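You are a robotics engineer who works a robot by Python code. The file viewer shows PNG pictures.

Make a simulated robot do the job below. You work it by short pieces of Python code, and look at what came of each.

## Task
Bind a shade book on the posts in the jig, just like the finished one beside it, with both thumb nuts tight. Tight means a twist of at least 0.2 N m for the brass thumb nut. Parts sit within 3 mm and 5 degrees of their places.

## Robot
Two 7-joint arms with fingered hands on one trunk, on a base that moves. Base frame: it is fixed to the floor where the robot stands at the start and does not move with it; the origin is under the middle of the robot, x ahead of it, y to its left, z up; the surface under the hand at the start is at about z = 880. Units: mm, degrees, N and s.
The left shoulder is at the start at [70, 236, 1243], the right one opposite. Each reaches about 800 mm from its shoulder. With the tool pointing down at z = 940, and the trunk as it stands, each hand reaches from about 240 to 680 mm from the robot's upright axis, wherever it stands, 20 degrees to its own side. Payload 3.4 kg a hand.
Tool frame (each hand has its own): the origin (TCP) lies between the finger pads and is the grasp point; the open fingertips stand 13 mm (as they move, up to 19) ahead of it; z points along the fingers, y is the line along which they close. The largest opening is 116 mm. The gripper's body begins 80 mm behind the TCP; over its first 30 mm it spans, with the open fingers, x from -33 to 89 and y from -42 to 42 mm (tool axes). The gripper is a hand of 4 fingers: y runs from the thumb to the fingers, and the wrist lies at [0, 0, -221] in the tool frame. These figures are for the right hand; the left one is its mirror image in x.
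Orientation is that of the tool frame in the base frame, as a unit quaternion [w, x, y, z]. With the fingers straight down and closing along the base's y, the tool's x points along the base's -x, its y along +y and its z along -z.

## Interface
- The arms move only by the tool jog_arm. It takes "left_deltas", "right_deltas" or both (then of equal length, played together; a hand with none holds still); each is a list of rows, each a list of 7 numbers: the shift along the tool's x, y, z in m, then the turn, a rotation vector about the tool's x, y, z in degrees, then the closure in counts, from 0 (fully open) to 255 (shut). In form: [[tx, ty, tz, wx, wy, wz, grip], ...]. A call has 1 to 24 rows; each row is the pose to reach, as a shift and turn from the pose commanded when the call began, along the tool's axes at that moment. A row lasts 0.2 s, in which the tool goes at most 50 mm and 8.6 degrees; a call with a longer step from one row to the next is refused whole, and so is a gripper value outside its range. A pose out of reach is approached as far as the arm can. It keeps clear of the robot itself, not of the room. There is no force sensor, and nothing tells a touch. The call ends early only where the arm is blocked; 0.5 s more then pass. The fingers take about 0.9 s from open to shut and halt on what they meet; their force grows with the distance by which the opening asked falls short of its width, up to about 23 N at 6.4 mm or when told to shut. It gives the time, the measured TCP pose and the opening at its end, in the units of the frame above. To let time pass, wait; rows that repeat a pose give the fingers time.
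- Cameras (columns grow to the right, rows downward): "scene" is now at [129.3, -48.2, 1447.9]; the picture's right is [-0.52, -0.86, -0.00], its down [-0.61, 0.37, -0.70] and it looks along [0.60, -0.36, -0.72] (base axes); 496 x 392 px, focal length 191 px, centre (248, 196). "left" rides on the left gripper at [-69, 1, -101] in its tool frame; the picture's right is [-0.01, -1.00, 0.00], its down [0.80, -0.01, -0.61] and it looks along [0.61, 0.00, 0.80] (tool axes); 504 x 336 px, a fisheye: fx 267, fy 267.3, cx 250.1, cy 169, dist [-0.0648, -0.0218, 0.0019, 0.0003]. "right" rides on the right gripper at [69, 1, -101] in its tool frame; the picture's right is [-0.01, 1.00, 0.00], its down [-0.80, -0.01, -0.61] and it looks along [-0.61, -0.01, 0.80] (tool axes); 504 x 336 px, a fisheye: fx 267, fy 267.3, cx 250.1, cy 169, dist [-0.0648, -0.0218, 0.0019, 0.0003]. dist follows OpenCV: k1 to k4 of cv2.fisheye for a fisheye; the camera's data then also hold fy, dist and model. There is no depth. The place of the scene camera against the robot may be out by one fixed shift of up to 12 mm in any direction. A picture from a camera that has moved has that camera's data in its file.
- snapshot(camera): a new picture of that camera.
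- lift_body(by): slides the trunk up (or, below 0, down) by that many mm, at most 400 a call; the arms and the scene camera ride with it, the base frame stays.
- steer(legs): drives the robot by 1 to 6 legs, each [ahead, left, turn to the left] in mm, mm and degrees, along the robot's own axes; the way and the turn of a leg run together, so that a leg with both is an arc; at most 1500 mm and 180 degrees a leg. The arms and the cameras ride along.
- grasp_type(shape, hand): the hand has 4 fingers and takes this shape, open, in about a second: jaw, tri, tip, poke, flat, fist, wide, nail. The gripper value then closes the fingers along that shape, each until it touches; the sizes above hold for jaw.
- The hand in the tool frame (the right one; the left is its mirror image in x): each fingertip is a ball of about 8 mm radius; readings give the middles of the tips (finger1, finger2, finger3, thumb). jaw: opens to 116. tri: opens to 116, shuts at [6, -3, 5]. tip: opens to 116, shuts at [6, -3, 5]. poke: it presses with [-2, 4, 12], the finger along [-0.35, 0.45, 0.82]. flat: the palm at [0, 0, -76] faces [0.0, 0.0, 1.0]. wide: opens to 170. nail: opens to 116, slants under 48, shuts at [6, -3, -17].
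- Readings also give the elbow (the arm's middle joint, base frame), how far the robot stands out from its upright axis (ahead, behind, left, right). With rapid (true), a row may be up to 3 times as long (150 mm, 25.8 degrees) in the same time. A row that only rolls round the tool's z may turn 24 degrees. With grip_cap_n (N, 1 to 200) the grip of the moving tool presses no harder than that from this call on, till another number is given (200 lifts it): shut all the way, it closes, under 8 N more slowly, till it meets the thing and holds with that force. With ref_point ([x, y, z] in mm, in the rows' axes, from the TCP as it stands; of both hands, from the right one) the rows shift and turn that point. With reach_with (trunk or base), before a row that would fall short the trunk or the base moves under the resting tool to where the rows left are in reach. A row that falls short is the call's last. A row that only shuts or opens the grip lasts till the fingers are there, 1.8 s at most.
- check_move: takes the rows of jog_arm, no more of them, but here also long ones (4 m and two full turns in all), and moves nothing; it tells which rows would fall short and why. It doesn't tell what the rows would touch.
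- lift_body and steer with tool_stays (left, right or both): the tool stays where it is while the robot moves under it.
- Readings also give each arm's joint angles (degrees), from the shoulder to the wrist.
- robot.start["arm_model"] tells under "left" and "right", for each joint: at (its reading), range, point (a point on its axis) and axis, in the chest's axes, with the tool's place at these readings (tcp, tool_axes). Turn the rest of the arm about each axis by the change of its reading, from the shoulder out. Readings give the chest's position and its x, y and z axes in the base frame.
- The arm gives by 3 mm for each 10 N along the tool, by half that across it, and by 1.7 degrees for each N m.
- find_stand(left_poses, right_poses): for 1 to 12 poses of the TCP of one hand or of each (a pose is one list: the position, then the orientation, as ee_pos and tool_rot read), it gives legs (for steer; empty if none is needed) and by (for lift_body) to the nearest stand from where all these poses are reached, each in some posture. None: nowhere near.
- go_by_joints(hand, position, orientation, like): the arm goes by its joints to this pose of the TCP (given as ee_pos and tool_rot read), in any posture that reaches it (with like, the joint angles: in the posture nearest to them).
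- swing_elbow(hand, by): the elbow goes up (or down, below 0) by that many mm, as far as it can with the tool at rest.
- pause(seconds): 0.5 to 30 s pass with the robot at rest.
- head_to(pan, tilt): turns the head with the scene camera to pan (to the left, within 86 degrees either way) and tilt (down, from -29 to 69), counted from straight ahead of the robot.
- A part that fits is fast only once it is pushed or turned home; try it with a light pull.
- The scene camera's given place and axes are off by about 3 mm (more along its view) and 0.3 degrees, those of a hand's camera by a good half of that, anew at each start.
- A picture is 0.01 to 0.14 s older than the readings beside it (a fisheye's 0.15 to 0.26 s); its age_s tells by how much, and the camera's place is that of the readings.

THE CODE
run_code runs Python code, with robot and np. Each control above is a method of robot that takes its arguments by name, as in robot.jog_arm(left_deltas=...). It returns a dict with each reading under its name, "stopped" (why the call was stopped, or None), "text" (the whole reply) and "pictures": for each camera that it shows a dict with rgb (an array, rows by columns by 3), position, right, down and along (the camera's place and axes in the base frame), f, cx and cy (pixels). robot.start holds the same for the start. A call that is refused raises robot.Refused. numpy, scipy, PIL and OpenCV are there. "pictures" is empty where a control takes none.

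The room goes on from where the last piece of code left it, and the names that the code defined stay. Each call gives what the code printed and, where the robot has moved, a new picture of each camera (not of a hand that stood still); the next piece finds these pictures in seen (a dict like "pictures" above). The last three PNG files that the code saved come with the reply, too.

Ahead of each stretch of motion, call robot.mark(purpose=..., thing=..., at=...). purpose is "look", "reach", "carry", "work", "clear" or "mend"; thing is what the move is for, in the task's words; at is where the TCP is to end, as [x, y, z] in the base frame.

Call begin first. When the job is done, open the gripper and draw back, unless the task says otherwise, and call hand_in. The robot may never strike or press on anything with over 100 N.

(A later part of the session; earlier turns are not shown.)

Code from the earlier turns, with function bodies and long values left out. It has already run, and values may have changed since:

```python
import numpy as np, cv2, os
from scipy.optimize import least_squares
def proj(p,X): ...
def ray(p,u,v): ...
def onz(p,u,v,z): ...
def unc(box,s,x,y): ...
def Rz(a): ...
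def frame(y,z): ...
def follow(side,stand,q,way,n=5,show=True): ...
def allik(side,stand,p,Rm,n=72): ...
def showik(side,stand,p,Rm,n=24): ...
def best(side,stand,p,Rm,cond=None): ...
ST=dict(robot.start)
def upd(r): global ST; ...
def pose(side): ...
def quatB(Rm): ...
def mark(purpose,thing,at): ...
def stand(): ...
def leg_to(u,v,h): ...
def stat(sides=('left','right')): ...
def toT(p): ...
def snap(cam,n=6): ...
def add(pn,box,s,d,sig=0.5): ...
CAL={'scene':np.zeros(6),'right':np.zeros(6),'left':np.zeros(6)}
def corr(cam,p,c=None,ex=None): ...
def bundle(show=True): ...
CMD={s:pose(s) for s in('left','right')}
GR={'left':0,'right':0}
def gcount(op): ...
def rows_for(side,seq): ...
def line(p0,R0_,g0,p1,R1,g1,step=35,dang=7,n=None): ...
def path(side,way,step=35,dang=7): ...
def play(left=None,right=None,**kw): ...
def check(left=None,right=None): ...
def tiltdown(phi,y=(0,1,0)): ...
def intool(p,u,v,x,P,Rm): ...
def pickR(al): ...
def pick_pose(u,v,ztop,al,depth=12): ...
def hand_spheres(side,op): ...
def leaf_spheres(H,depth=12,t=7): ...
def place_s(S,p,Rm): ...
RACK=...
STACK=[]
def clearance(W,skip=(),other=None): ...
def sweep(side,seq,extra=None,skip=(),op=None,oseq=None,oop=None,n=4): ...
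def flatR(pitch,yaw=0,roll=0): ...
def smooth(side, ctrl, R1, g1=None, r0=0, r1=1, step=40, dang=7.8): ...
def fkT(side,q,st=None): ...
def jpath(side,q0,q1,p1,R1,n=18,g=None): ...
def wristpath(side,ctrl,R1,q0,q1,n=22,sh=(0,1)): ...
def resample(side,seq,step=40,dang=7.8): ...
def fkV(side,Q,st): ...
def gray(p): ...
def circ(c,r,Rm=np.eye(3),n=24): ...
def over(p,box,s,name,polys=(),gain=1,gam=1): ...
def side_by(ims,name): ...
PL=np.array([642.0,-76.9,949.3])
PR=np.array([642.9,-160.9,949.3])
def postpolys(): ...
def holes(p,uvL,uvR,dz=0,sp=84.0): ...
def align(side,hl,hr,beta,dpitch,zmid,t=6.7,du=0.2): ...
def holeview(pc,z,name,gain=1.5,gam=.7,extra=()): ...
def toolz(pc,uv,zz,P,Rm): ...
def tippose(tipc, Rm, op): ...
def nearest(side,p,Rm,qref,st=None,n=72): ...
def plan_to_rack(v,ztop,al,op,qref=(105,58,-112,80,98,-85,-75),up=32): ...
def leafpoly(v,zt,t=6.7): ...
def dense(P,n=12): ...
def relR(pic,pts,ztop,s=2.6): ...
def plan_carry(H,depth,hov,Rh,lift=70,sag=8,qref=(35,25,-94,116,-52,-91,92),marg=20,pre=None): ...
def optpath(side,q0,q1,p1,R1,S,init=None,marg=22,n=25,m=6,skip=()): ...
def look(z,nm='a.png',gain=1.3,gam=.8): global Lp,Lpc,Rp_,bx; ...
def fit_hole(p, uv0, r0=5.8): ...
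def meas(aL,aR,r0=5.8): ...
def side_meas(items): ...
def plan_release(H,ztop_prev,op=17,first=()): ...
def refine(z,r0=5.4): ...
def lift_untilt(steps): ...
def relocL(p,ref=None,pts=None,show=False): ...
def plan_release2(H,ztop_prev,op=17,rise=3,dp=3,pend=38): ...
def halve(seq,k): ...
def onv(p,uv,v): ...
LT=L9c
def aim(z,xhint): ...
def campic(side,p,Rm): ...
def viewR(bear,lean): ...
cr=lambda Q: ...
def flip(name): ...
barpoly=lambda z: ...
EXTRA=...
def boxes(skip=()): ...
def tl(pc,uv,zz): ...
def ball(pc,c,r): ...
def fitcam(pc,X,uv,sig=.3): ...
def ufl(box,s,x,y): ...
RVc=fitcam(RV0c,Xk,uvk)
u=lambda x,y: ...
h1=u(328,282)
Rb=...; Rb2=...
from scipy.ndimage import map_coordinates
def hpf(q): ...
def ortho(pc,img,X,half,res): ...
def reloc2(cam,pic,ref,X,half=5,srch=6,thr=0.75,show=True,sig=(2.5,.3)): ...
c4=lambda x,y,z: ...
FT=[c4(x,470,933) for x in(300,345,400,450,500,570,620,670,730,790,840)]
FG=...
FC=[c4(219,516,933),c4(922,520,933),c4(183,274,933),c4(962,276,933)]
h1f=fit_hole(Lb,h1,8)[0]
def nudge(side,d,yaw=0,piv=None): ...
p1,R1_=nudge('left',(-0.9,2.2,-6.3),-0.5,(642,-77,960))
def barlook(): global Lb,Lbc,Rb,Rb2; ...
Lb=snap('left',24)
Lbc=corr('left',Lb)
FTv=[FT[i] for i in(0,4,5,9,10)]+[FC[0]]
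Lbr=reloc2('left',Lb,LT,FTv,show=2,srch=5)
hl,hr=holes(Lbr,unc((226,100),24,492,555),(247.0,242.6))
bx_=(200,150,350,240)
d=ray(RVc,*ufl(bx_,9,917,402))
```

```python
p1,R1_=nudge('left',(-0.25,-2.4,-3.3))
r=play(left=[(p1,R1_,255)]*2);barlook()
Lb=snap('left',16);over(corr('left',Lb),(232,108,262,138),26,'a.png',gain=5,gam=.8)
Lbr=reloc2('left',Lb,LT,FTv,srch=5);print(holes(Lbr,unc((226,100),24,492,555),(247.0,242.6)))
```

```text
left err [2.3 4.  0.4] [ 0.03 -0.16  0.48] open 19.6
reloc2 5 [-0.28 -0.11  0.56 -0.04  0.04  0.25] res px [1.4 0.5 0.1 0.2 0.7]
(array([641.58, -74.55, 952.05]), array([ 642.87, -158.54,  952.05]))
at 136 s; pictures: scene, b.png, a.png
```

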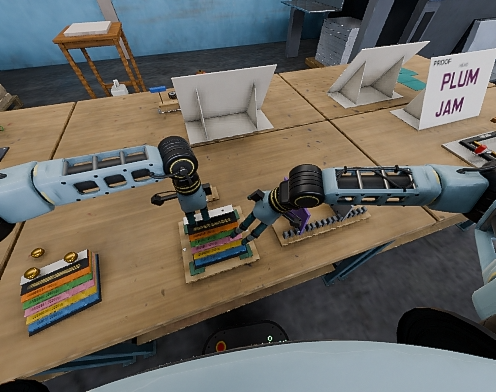

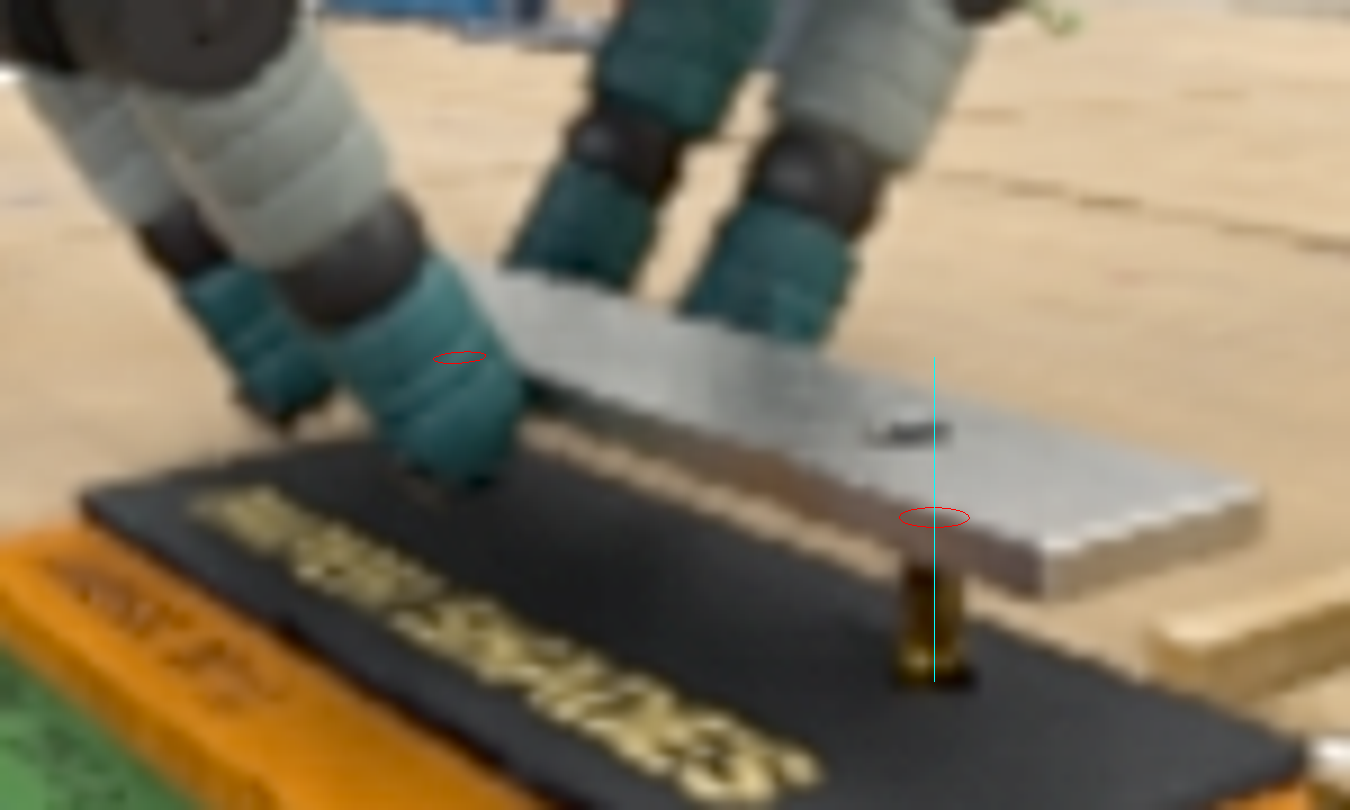

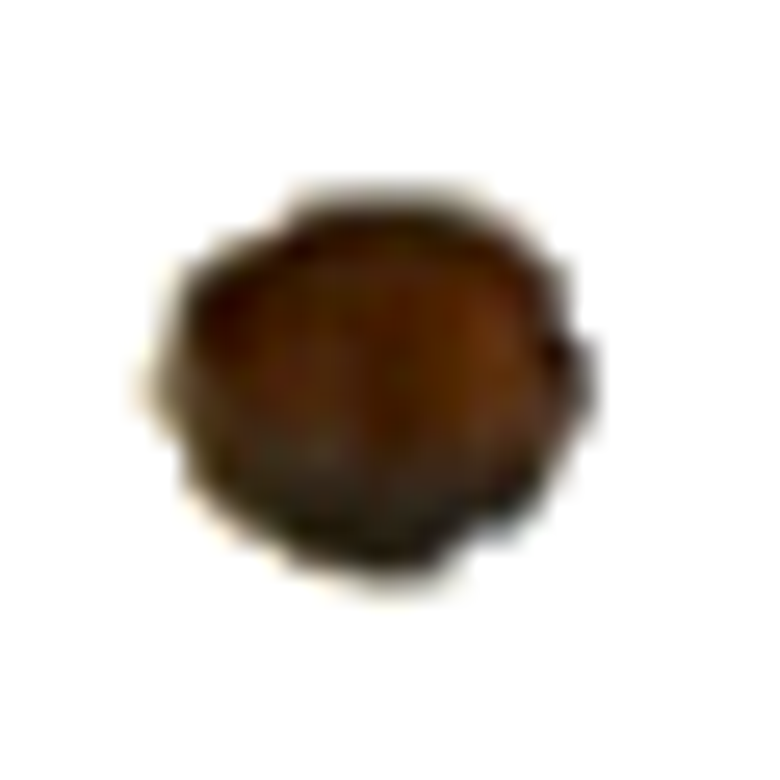

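```python
p1,R1_=nudge('left',(0.7,-2.3,0))
r=play(left=[(p1,R1_,255)]*2);barlook()
Lb=snap('left',16);over(corr('left',Lb),(232,108,262,138),26,'a.png',gain=5,gam=.8)
Lbr=reloc2('left',Lb,LT,FTv,srch=5);print(holes(Lbr,unc((226,100),24,492,555),(247.0,242.6)))
```

```text
left err [ 0.7  3.6 -1. ] [-0.   -0.    0.39] open 19.6
reloc2 5 [ 0.17  1.09  0.87 -0.02  0.02  0.19] res px [0.3 0.1 0.1 0.  0.3]
(array([641.72, -76.02, 951.66]), array([ 643.05, -160.01,  951.66]))
at 136 s; pictures: scene, b.png, a.png
```

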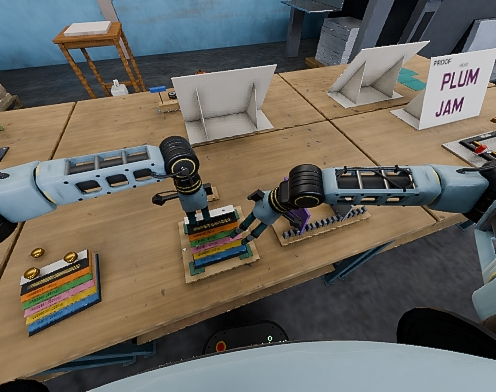

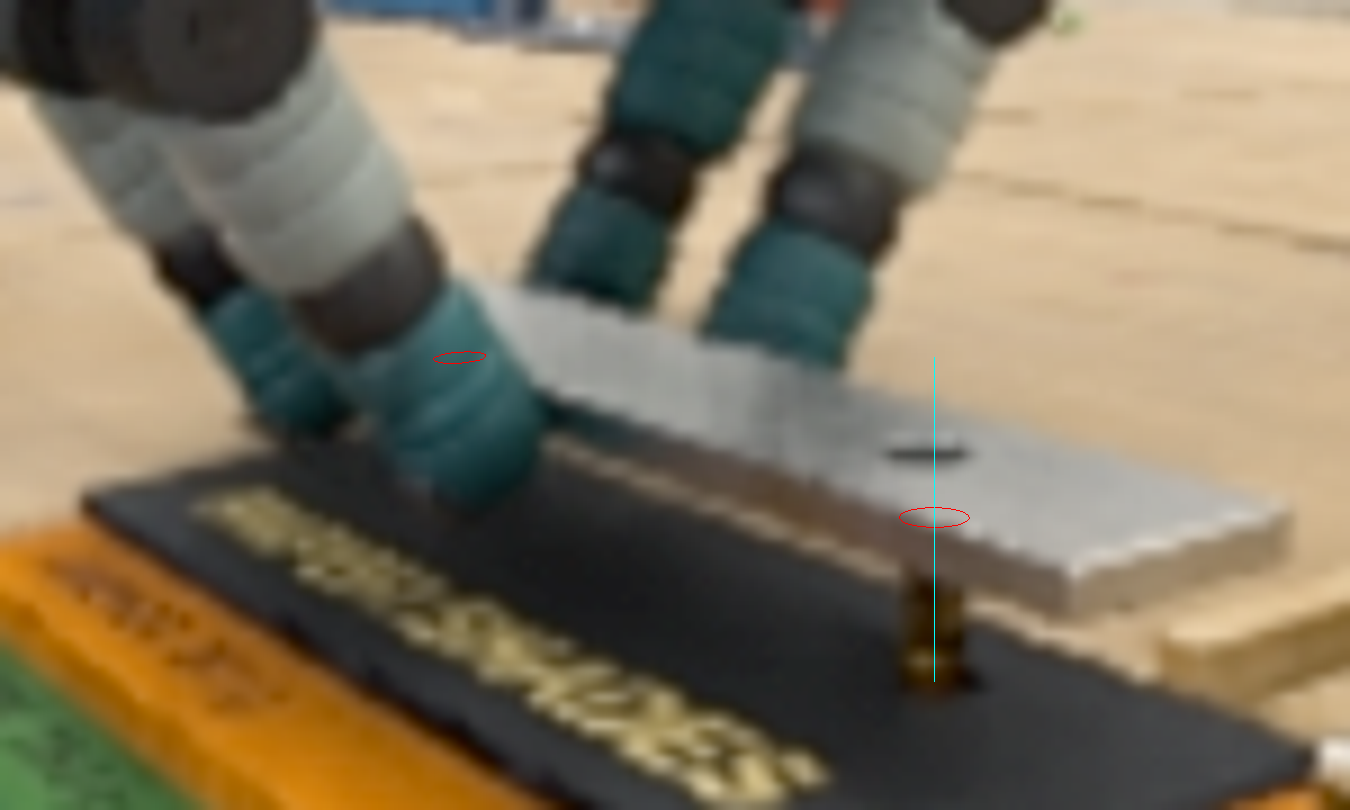

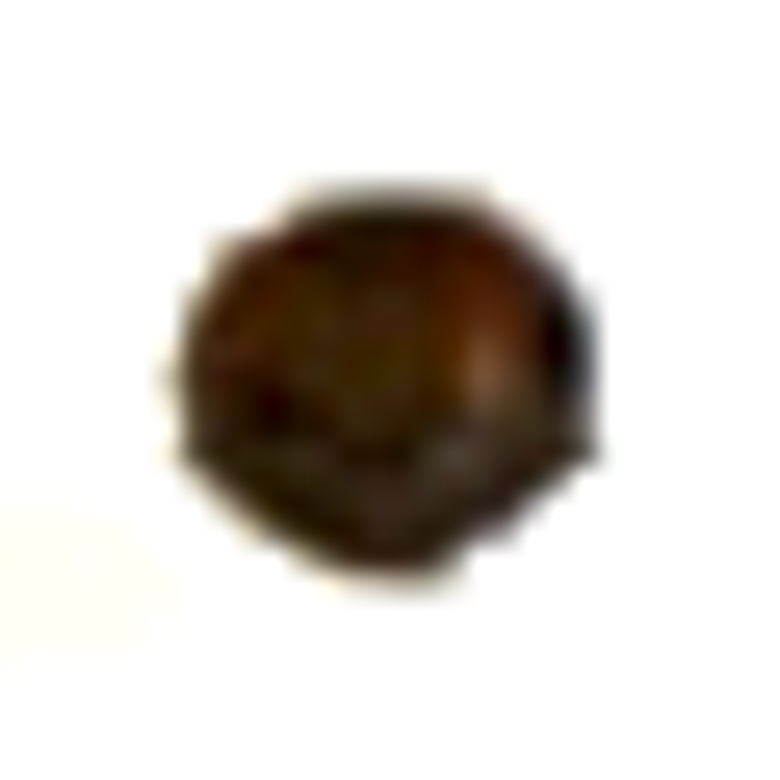

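```python
import inspect
stat()
print(CMD['left'], GR)
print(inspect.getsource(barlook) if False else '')
barlook()
```

```text
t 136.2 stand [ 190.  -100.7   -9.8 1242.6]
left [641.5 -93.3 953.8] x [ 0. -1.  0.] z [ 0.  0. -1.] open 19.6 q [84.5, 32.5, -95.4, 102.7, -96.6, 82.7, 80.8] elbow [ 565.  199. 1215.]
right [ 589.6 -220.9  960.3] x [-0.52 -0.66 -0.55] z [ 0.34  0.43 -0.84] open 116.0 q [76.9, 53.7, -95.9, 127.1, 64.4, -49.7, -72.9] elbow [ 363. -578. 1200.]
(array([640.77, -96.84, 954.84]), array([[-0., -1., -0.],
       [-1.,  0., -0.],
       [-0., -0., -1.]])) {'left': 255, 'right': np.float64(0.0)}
at 136 s; pictures: a.png, b.png
```

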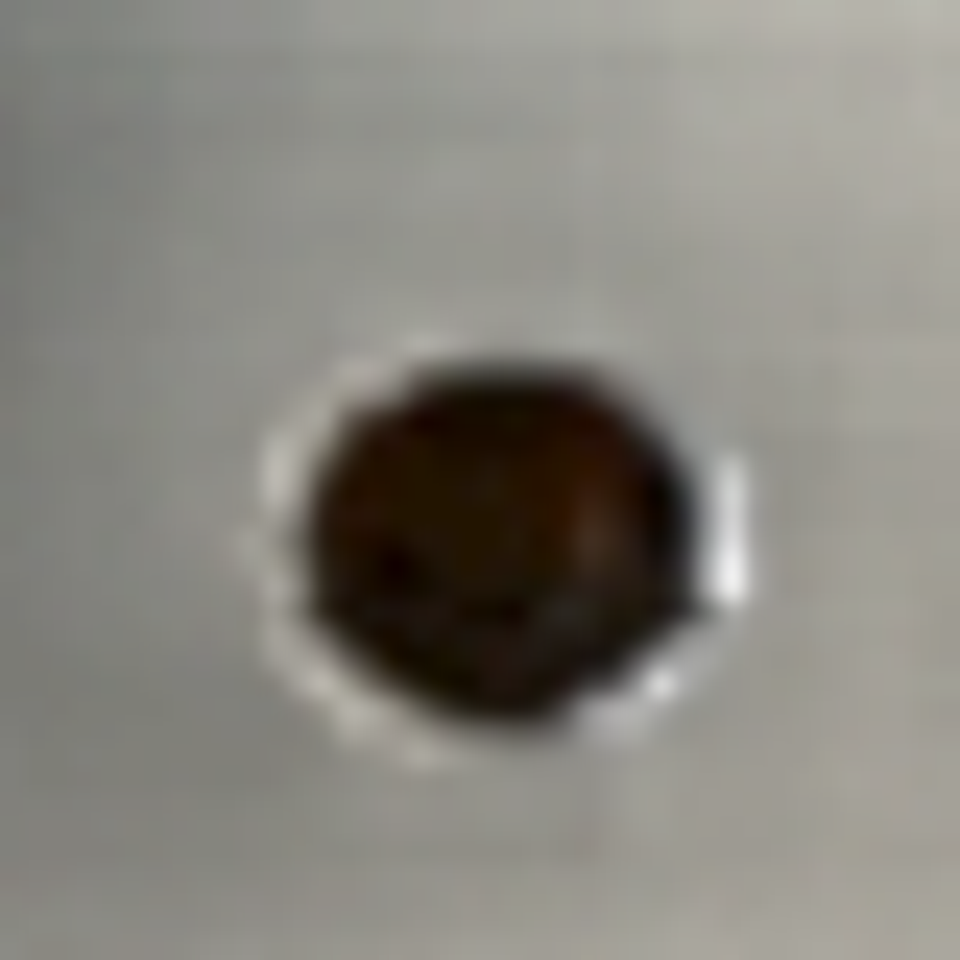

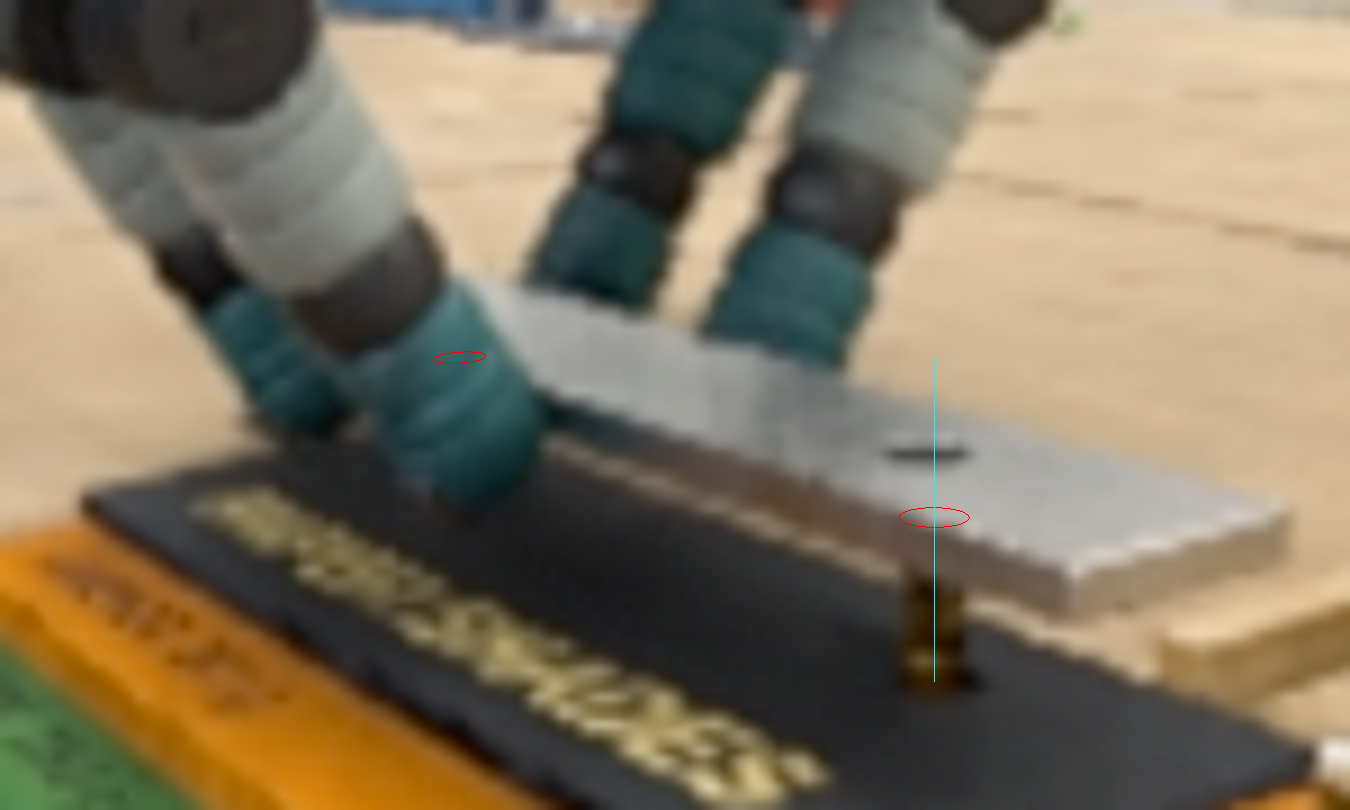

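```python
p,Rm=CMD['left']
p1=p+[0,-0.6,-1]; p2=p+[0,-0.6,-8]
mark('carry','metal bar',p2)
play(left=path('left',[(p1,Rm,255,1),(p2,Rm,255,2)]))
stat();barlook()
```

```text
left err [1.2 3.6 0.8] [ 0.09 -0.06  0.39] open 19.8
t 137.5 stand [ 190.  -100.7   -9.8 1242.8]
left [642.  -93.8 947.6] x [ 0. -1. -0.] z [ 0.  0. -1.] open 19.8 q [83.9, 32.0, -95.8, 102.1, -97.1, 82.3, 80.8] elbow [ 564.  199. 1214.]
right [ 589.  -220.6  960.7] x [-0.52 -0.66 -0.55] z [ 0.34  0.43 -0.84] open 116.0 q [76.9, 53.7, -95.9, 127.1, 64.3, -49.7, -72.9] elbow [ 363. -578. 1200.]
at 138 s; pictures: scene, left, a.png, b.png
```

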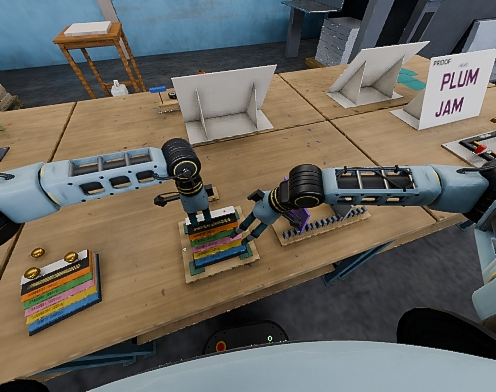

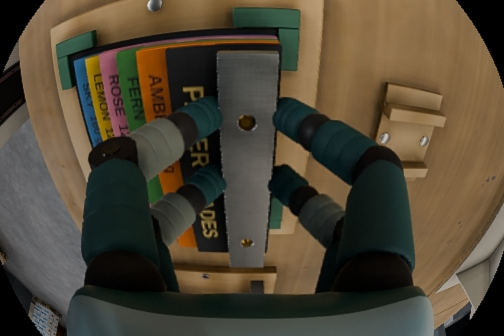

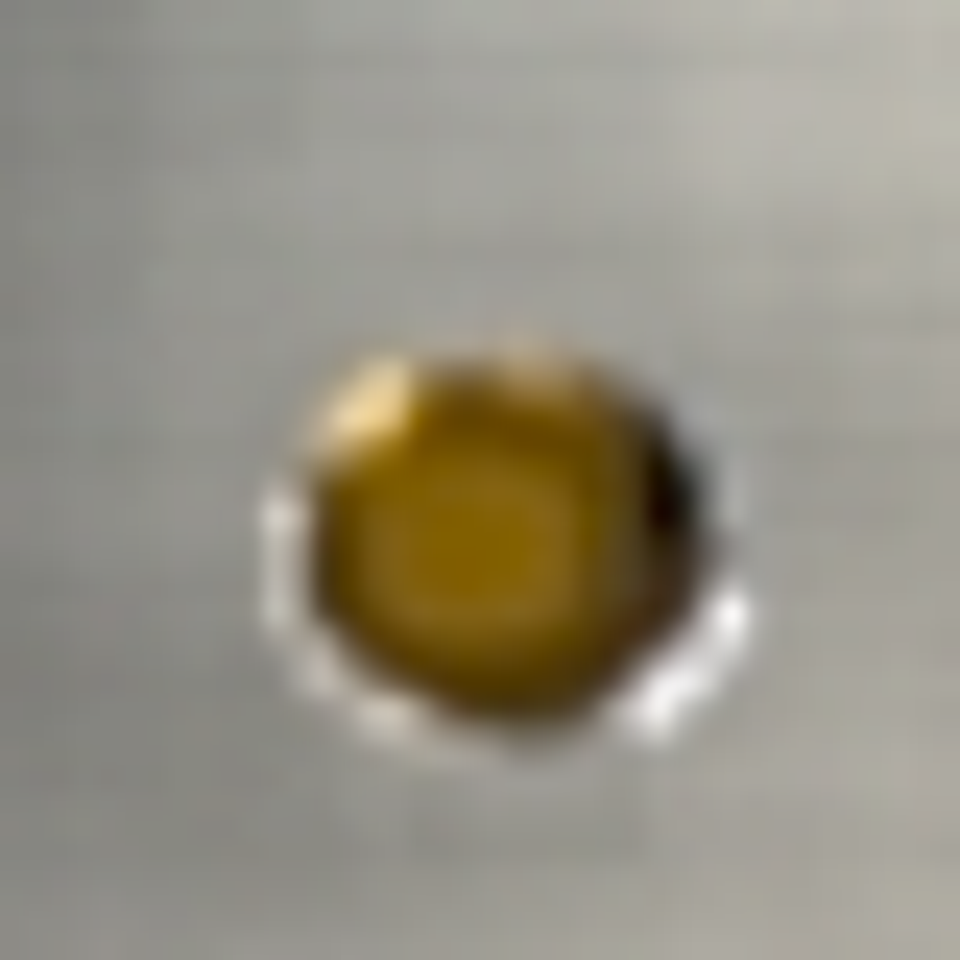

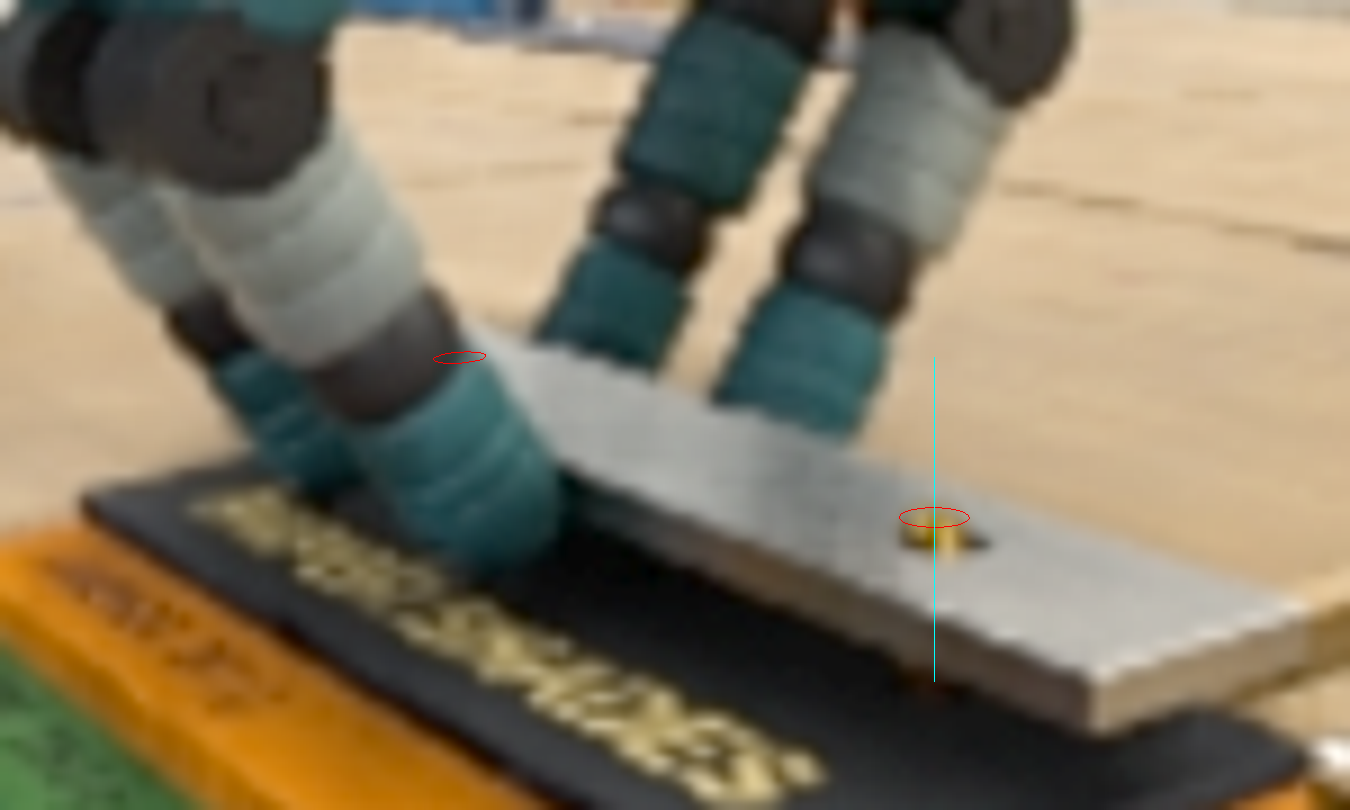

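```python
print(ST['left_fingertips'],ST['left_ee_pos'],ST['head pan, tilt'])
print(RACK,STACK,EXTRA)
S=snap('scene',8);Sc=corr('scene',S) if 'scene' in CAL else S
print(CAL)
over(Sc,(10,235,110,300),12,'a.png',gain=1.2,gam=.8)
```

```text
[[-18.4, 18.1, 4.3], [19.3, 18.8, 3.0], [19.3, -16.2, 4.2], [-19.6, -15.6, 4.5]] [563.5, -321.6, 947.6] [-8.0, 52.0]
{'purple': (-368, 1007), 'gray': (-519, 975)} [(131, 6.7, 902), (115.5, 6.7, 908.7), (100, 6.6, 914.8), (84.5, 6.6, 921.4), (69, 6.5, 927.9), (50.5, 3, 933)] {'ribL': ((742, -97.5, 880), (801, -87, 898)), 'ribR': ((742, -148.5, 880), (801, -138.5, 898)), 'plate': ((741, -163, 880), (801, -73, 888)), 'book': ((490, 190, 880), (680, 365, 950))}
{'scene': array([-0.72,  8.23,  5.76,  0.02,  0.11,  0.05]), 'right': array([ 0.81,  0.62, -0.18,  0.06, -0.11,  0.04]), 'left': array([ 0.41, -0.78, -0.22,  0.03,  0.05, -0.23])}
at 138 s; pictures: a.png
```

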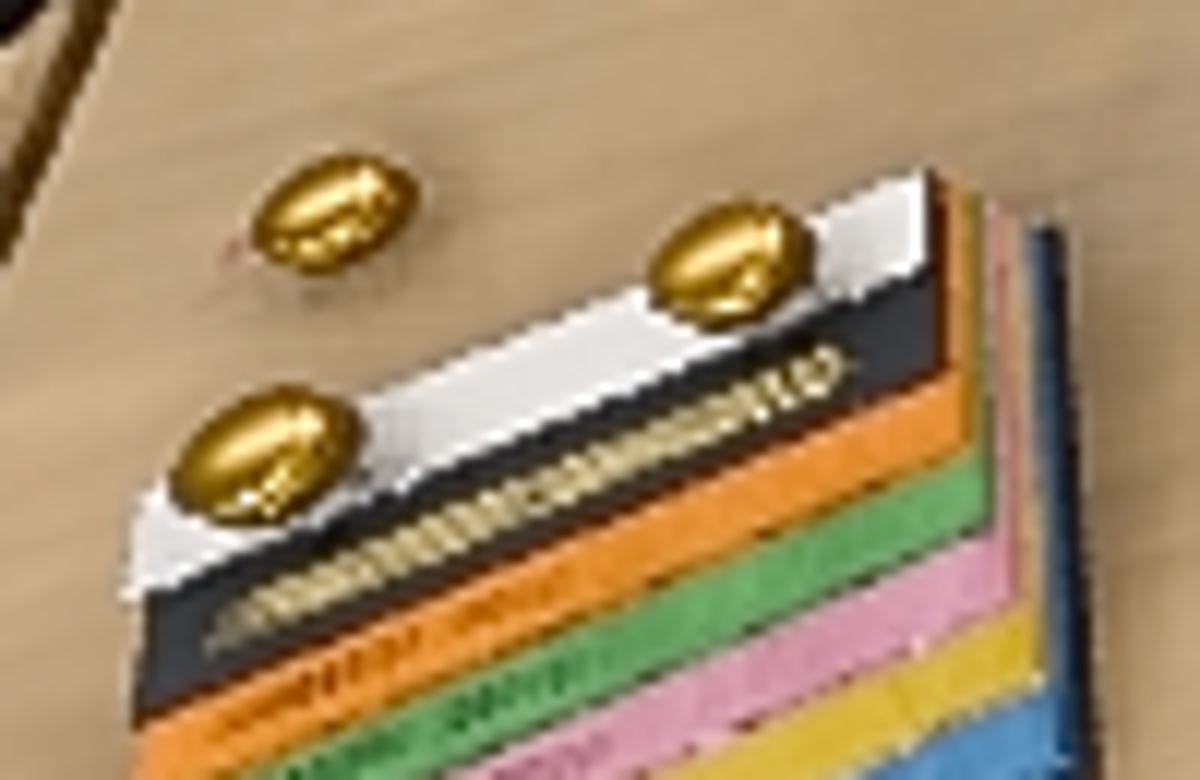

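```python
p,Rm=CMD['left']
g=gcount(40)
mark('clear','metal bar',p+[0,12,45])
play(left=[(p,Rm,g)])
play(left=path('left',[(p+[0,0,16],Rm,g,16),(p+[0,12,45],Rm,g,32)]))
stat();barlook()
```

```text
left err [2.7 1.5 1.3] [-0.09  0.06  0.32] open 43.9
left err [ 3.3  2.2 -0.6] [-0.06 -0.09  0.07] open 41.6
t 139.9 stand [ 190.  -100.7   -9.8 1242.6]
left [644.1 -83.2 991.2] x [-0. -1.  0.] z [ 0. -0. -1.] open 41.6 q [87.7, 35.2, -92.5, 105.0, -92.9, 86.6, 79.5] elbow [ 558.  212. 1234.]
right [ 589.4 -220.6  960.5] x [-0.52 -0.66 -0.55] z [ 0.34  0.43 -0.84] open 116.0 q [76.9, 53.7, -95.8, 127.1, 64.4, -49.7, -72.9] elbow [ 363. -578. 1200.]
at 140 s; pictures: scene, left, a.png, b.png
```

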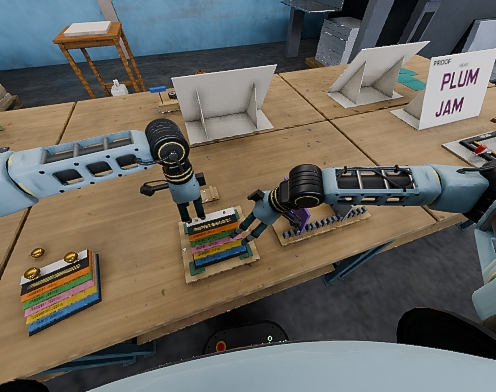

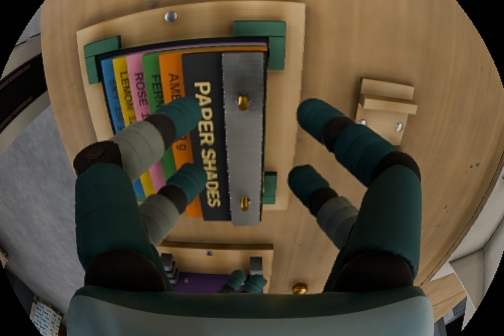

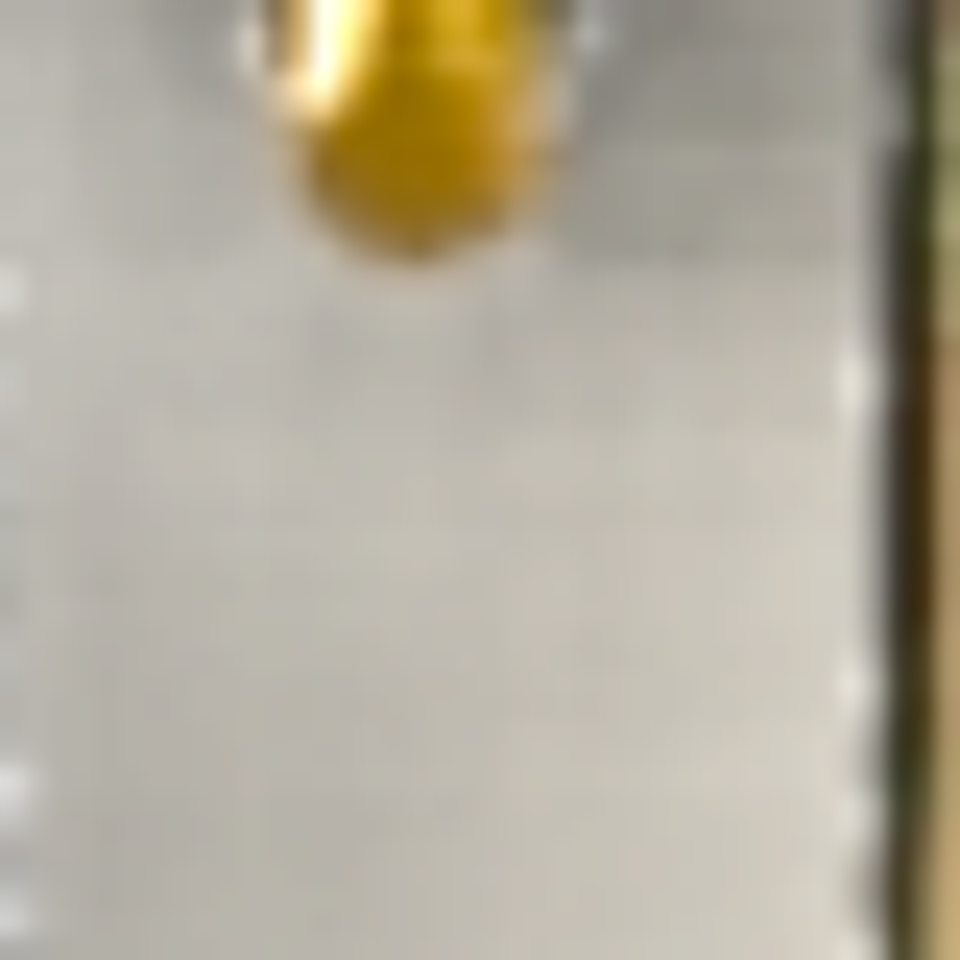

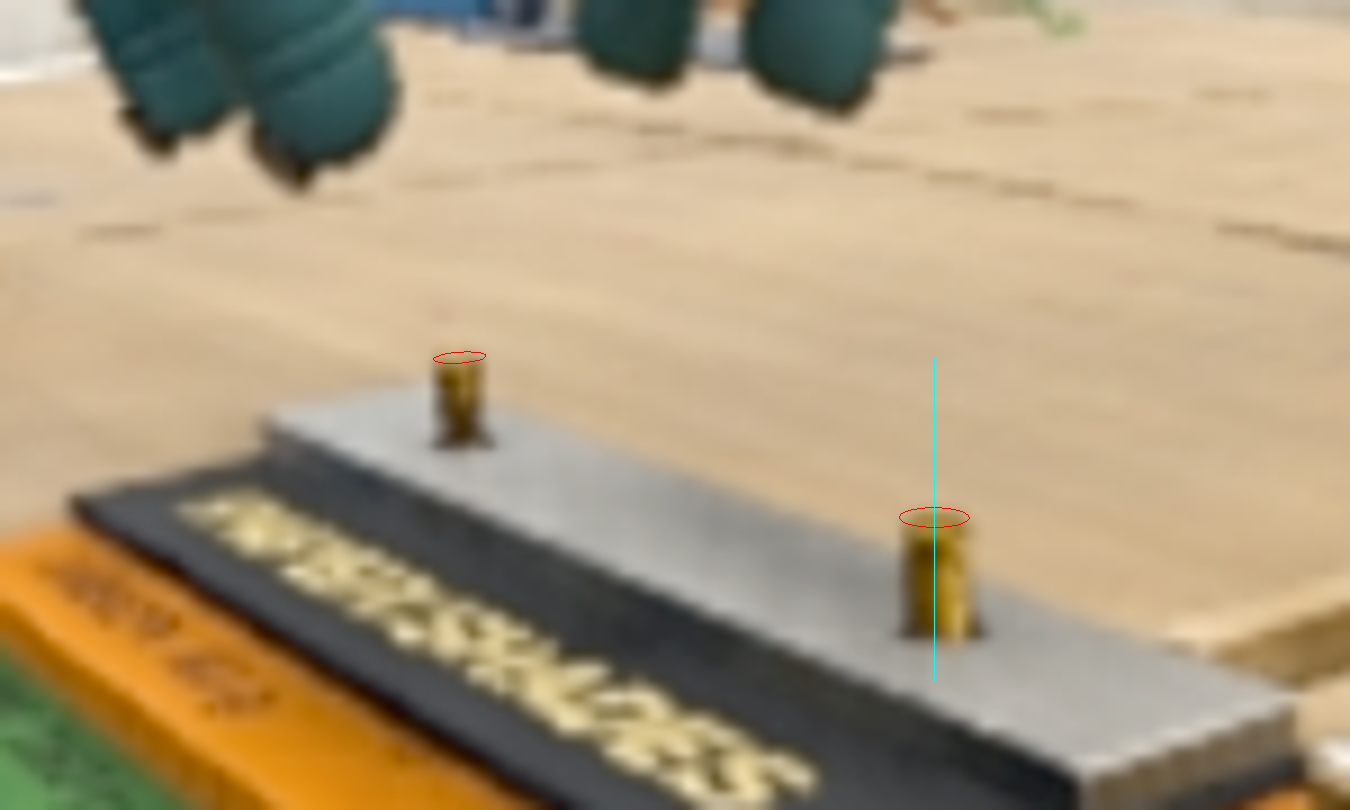

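```python
box=(10,235,110,300);s=12
for z in(925,928,931,934,937):
    P=[onz(Sc,*unc(box,s,x,y),z) for x,y in((925,170),(925,268),(128,603),(137,497))]
    print(z,[p[:2].round(1) for p in P],np.linalg.norm(P[1]-P[2]).round(1),np.linalg.norm(P[0]-P[3]).round(1))
for z in(938,941,944,947):
    P=[onz(Sc,*unc(box,s,x,y),z) for x,y in((732,265),(267,455))]
    print(z,[p[:2].round(1) for p in P],np.linalg.norm(P[1]-P[0]).round(1))
for z in(885,888,891,894,897):
    print(z,onz(Sc,*unc(box,s,335,213),z).round(1))
over(Lbc,(270,265,330,305),18,'a.png',gain=1.5,gam=.8)
over(Rb2,(0,0,504,336),2.5,'b.png',gain=1.1,gam=.8);flip('b.png')
```

```text
925 [array([653.3, 224.1]), array([628. , 219.9]), array([601. , 361.9]), array([624.7, 368.2])] 144.6 146.9
928 [array([651.4, 222. ]), array([626.2, 217.8]), array([599.3, 359. ]), array([622.9, 365.2])] 143.7 146.0
931 [array([649.4, 219.8]), array([624.3, 215.7]), array([597.6, 356. ]), array([621.1, 362.2])] 142.9 145.1
934 [array([647.4, 217.7]), array([622.5, 213.6]), array([595.9, 353.1]), array([619.3, 359.2])] 142.0 144.2
937 [array([645.4, 215.6]), array([620.7, 211.5]), array([594.2, 350.1]), array([617.5, 356.2])] 141.2 143.4
938 [array([633.7, 250.8]), array([618.3, 332.9])] 83.5
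941 [array([631.8, 248.5]), array([616.5, 330. ])] 83.0
944 [array([629.9, 246.1]), array([614.7, 327.2])] 82.5
947 [array([627.9, 243.8]), array([612.8, 324.3])] 82.0
885 [712.1 387.5 885. ]
888 [709.9 384.7 888. ]
891 [707.8 381.8 891. ]
894 [705.6 378.9 894. ]
897 [703.4 376.  897. ]
at 140 s; pictures: a.png, b.png
```

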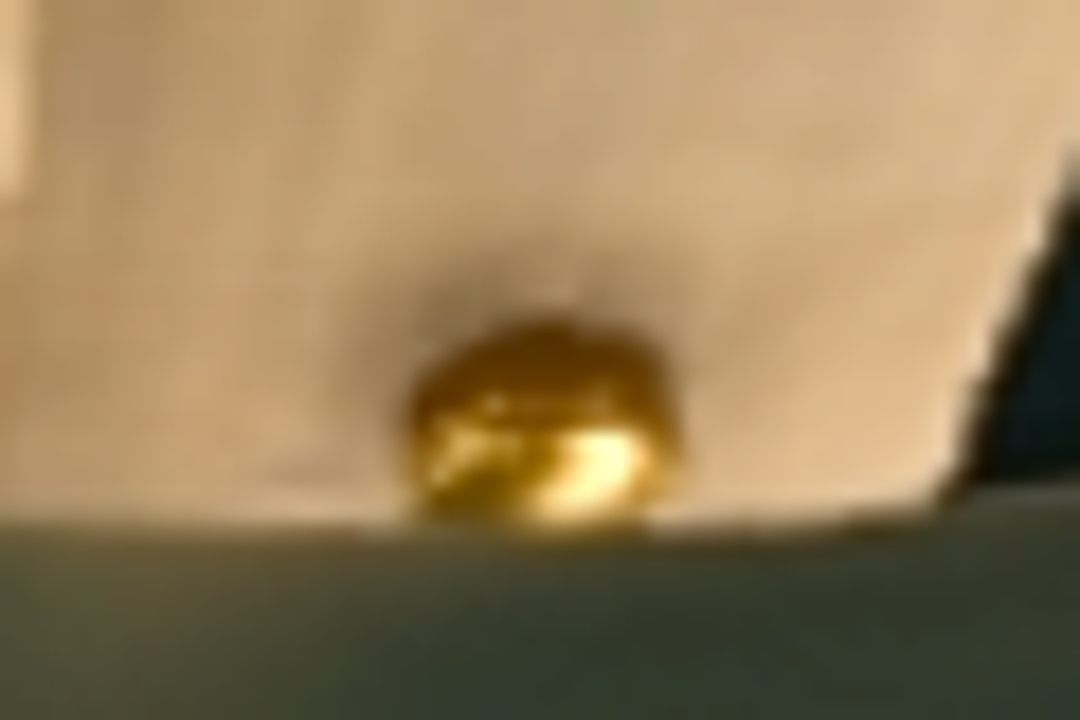

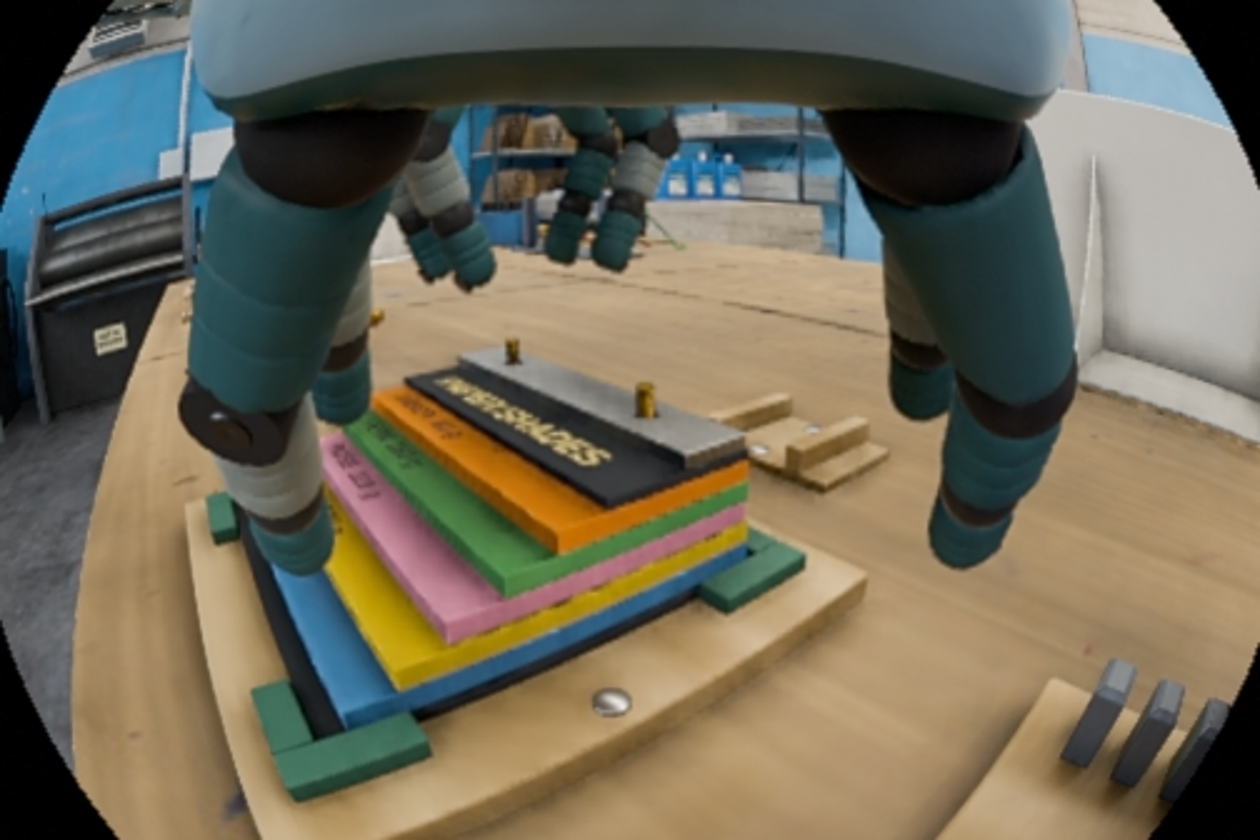

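```python
NA=np.array([708.,382.,890.])
RLn=Rz(80)@CMD['left'][1]
print(RLn.round(2))
EXTRA['book']=((480,205,880),(655,370,948))
tgt=NA+[0,0,58]
seq=smooth('left',[(660,60,1030),(708,382,1060),tgt],RLn,gcount(50),r0=0,r1=.85,step=45)
print(len(seq));sweep('left',seq,op=116);check(left=seq)
```

```text
[[ 0.98 -0.18  0.  ]
 [-0.18 -0.98 -0.  ]
 [-0.   -0.   -1.  ]]
12
clear: [('book', (14.5, 11)), ('table', (55.0, 11)), ('st4', (55.1, 0)), ('st5', (56.2, 0))]
every row is in reach
left fingertips at the last pose, as now bent (base frame): [[768.0, 85.0, 942.0], [801.0, 66.0, 941.0], [830.0, 113.0, 942.0], [798.0, 133.0, 941.0]]
at 140 s; pictures: scene
```

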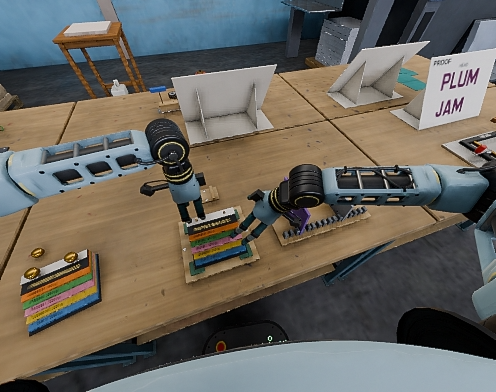

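```python
mark('reach','brass thumb nut',NA+[0,0,6])
r=upd(robot.grasp_type(shape='tri',hand='left'));print(r['text'][:900]);GR['left']=0.
print(ST['left_fingertips'])
seq=smooth('left',[(660,60,1030),(708,382,1060),tgt],RLn,gcount(50),r0=0,r1=.85,step=45)
play(left=seq,grip_cap_n=10)
stat();print(ST['left_fingertips'])
LA=snap('left',8);LAc=corr('left',LA)
over(LAc,(0,0,504,336),2.5,'a.png',[(circ(NA,13),'red')],gain=1.3,gam=.8)
```

```text
t: 140.8
left_ee_pos: [569.2, -312.7, 991.1]
left_tool_rot: [0.0, -0.562, 0.827, -0.001]
left_opening: 114.4
left_shape: tri
left_fingertips: [[-18.4, 65.4, 5.2], [19.4, 64.0, 4.4], [19.2, -65.1, 5.4], [-19.3, -64.6, 4.9]]
left_joint angles: [87.7, 35.1, -92.5, 105.0, -92.9, 86.7, 79.5]
left_elbow: [596.9, -6.6, 1233.9]
right_ee_pos: [468.3, -420.6, 960.5]
right_tool_rot: [0.274, -0.253, 0.925, 0.075]
right_opening: 116.0
right_shape: jaw
right_fingertips: [[19.4, 66.1, 4.2], [-19.0, 65.8, 5.3], [-19.2, -66.1, 4.7], [19.5, -66.5, 5.0]]
right_joint angles: [76.9, 53.7, -95.9, 127.2, 64.4, -49.7, -72.9]
right_elbow: [127.4, -671.0, 1199.8]
trunk travel left (down, up): [-752.0, 188.0]
robot x, y, heading: [140.2, -163.1, -31.2]
stands out: [522.0, 263.0, 430.0, 503.0]
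chest position: [144.3, -163.9, 1242.7]
chest axes: [[0.8552, -0.5183, -0.0028], [0.5183, 0.8552, 0.0003], [0.0022, -0.0017
[[-18.4, 65.4, 5.2], [19.4, 64.0, 4.4], [19.2, -65.1, 5.4], [-19.3, -64.6, 4.9]]
left err [4.  2.7 0.1] [-0.11 -0.01 -0.02] open 48.7
t 144.5 stand [ 190.  -100.7   -9.8 1245.5]
left [712.  384.7 948.1] x [ 0.98 -0.18  0.  ] z [ 0. -0. -1.] open 48.7 q [78.0, 81.7, -89.7, 75.0, -88.6, 78.2, 82.6] elbow [ 412.  373. 1233.]
right [ 588.4 -220.4  962.2] x [-0.52 -0.66 -0.55] z [ 0.34  0.43 -0.84] open 116.0 q [76.7, 53.6, -96.0, 126.9, 64.1, -49.5, -73.0] elbow [ 360. -572. 1201.]
[[-19.3, 32.5, 4.9], [19.5, 33.4, 5.3], [19.2, -31.3, 4.6], [-18.6, -33.2, 4.6]]
at 145 s; pictures: scene, left, a.png
```

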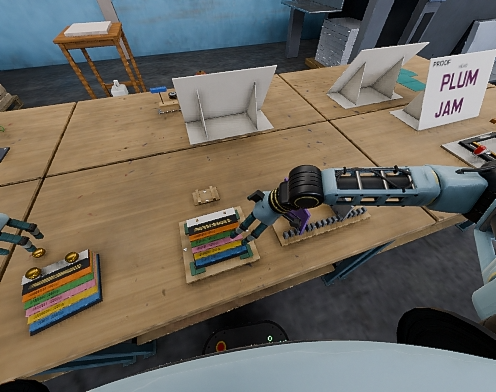

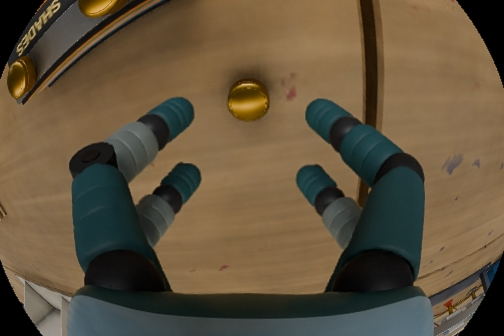

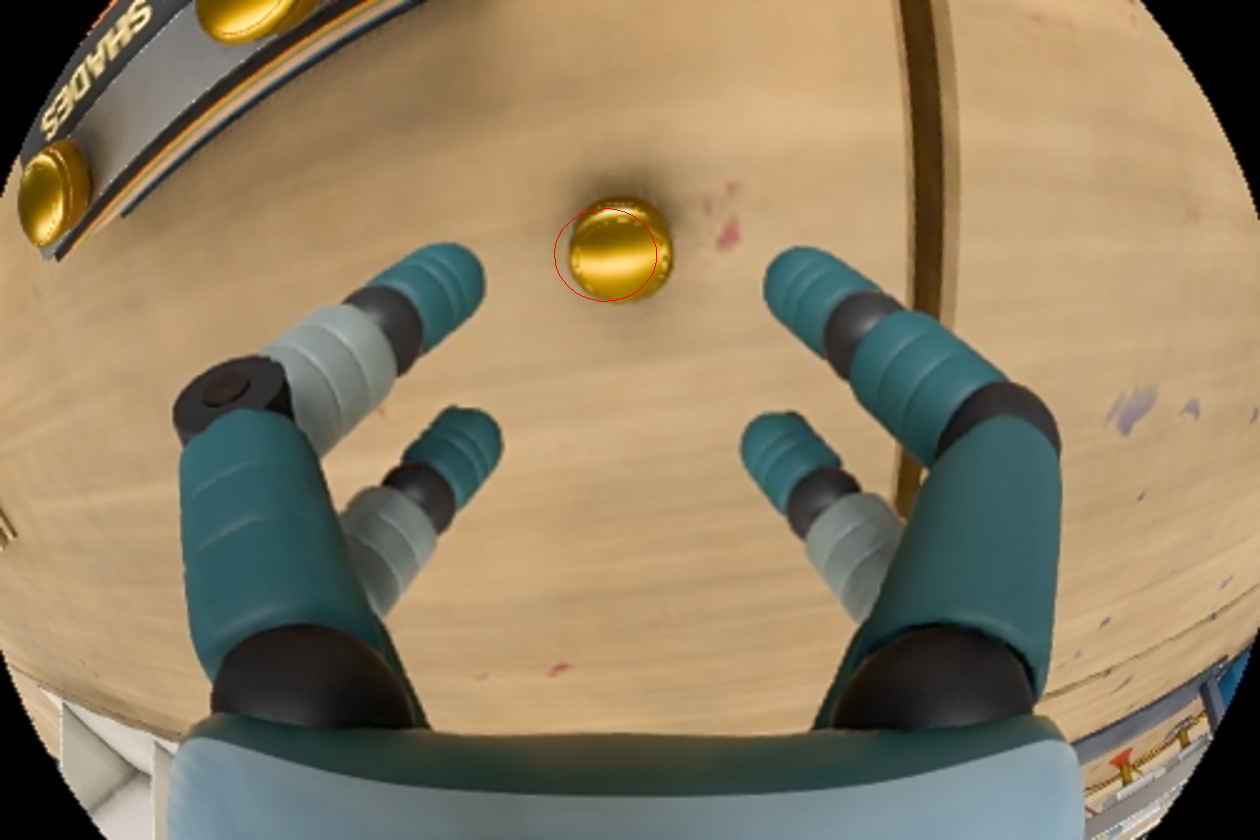

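```python
LA=snap('left',12);LAc=corr('left',LA)
over(LAc,(218,70,278,130),16,'a.png',gain=1.5,gam=.8)
over(LAc,(0,45,60,110),16,'b.png',gain=1.6,gam=.8)
SA=snap('scene',12);SAc=corr('scene',SA)
over(SAc,(0,205,70,290),12,'c.png',gain=1.2,gam=.8)
```

```text
at 145 s; pictures: a.png, b.png, c.png
```

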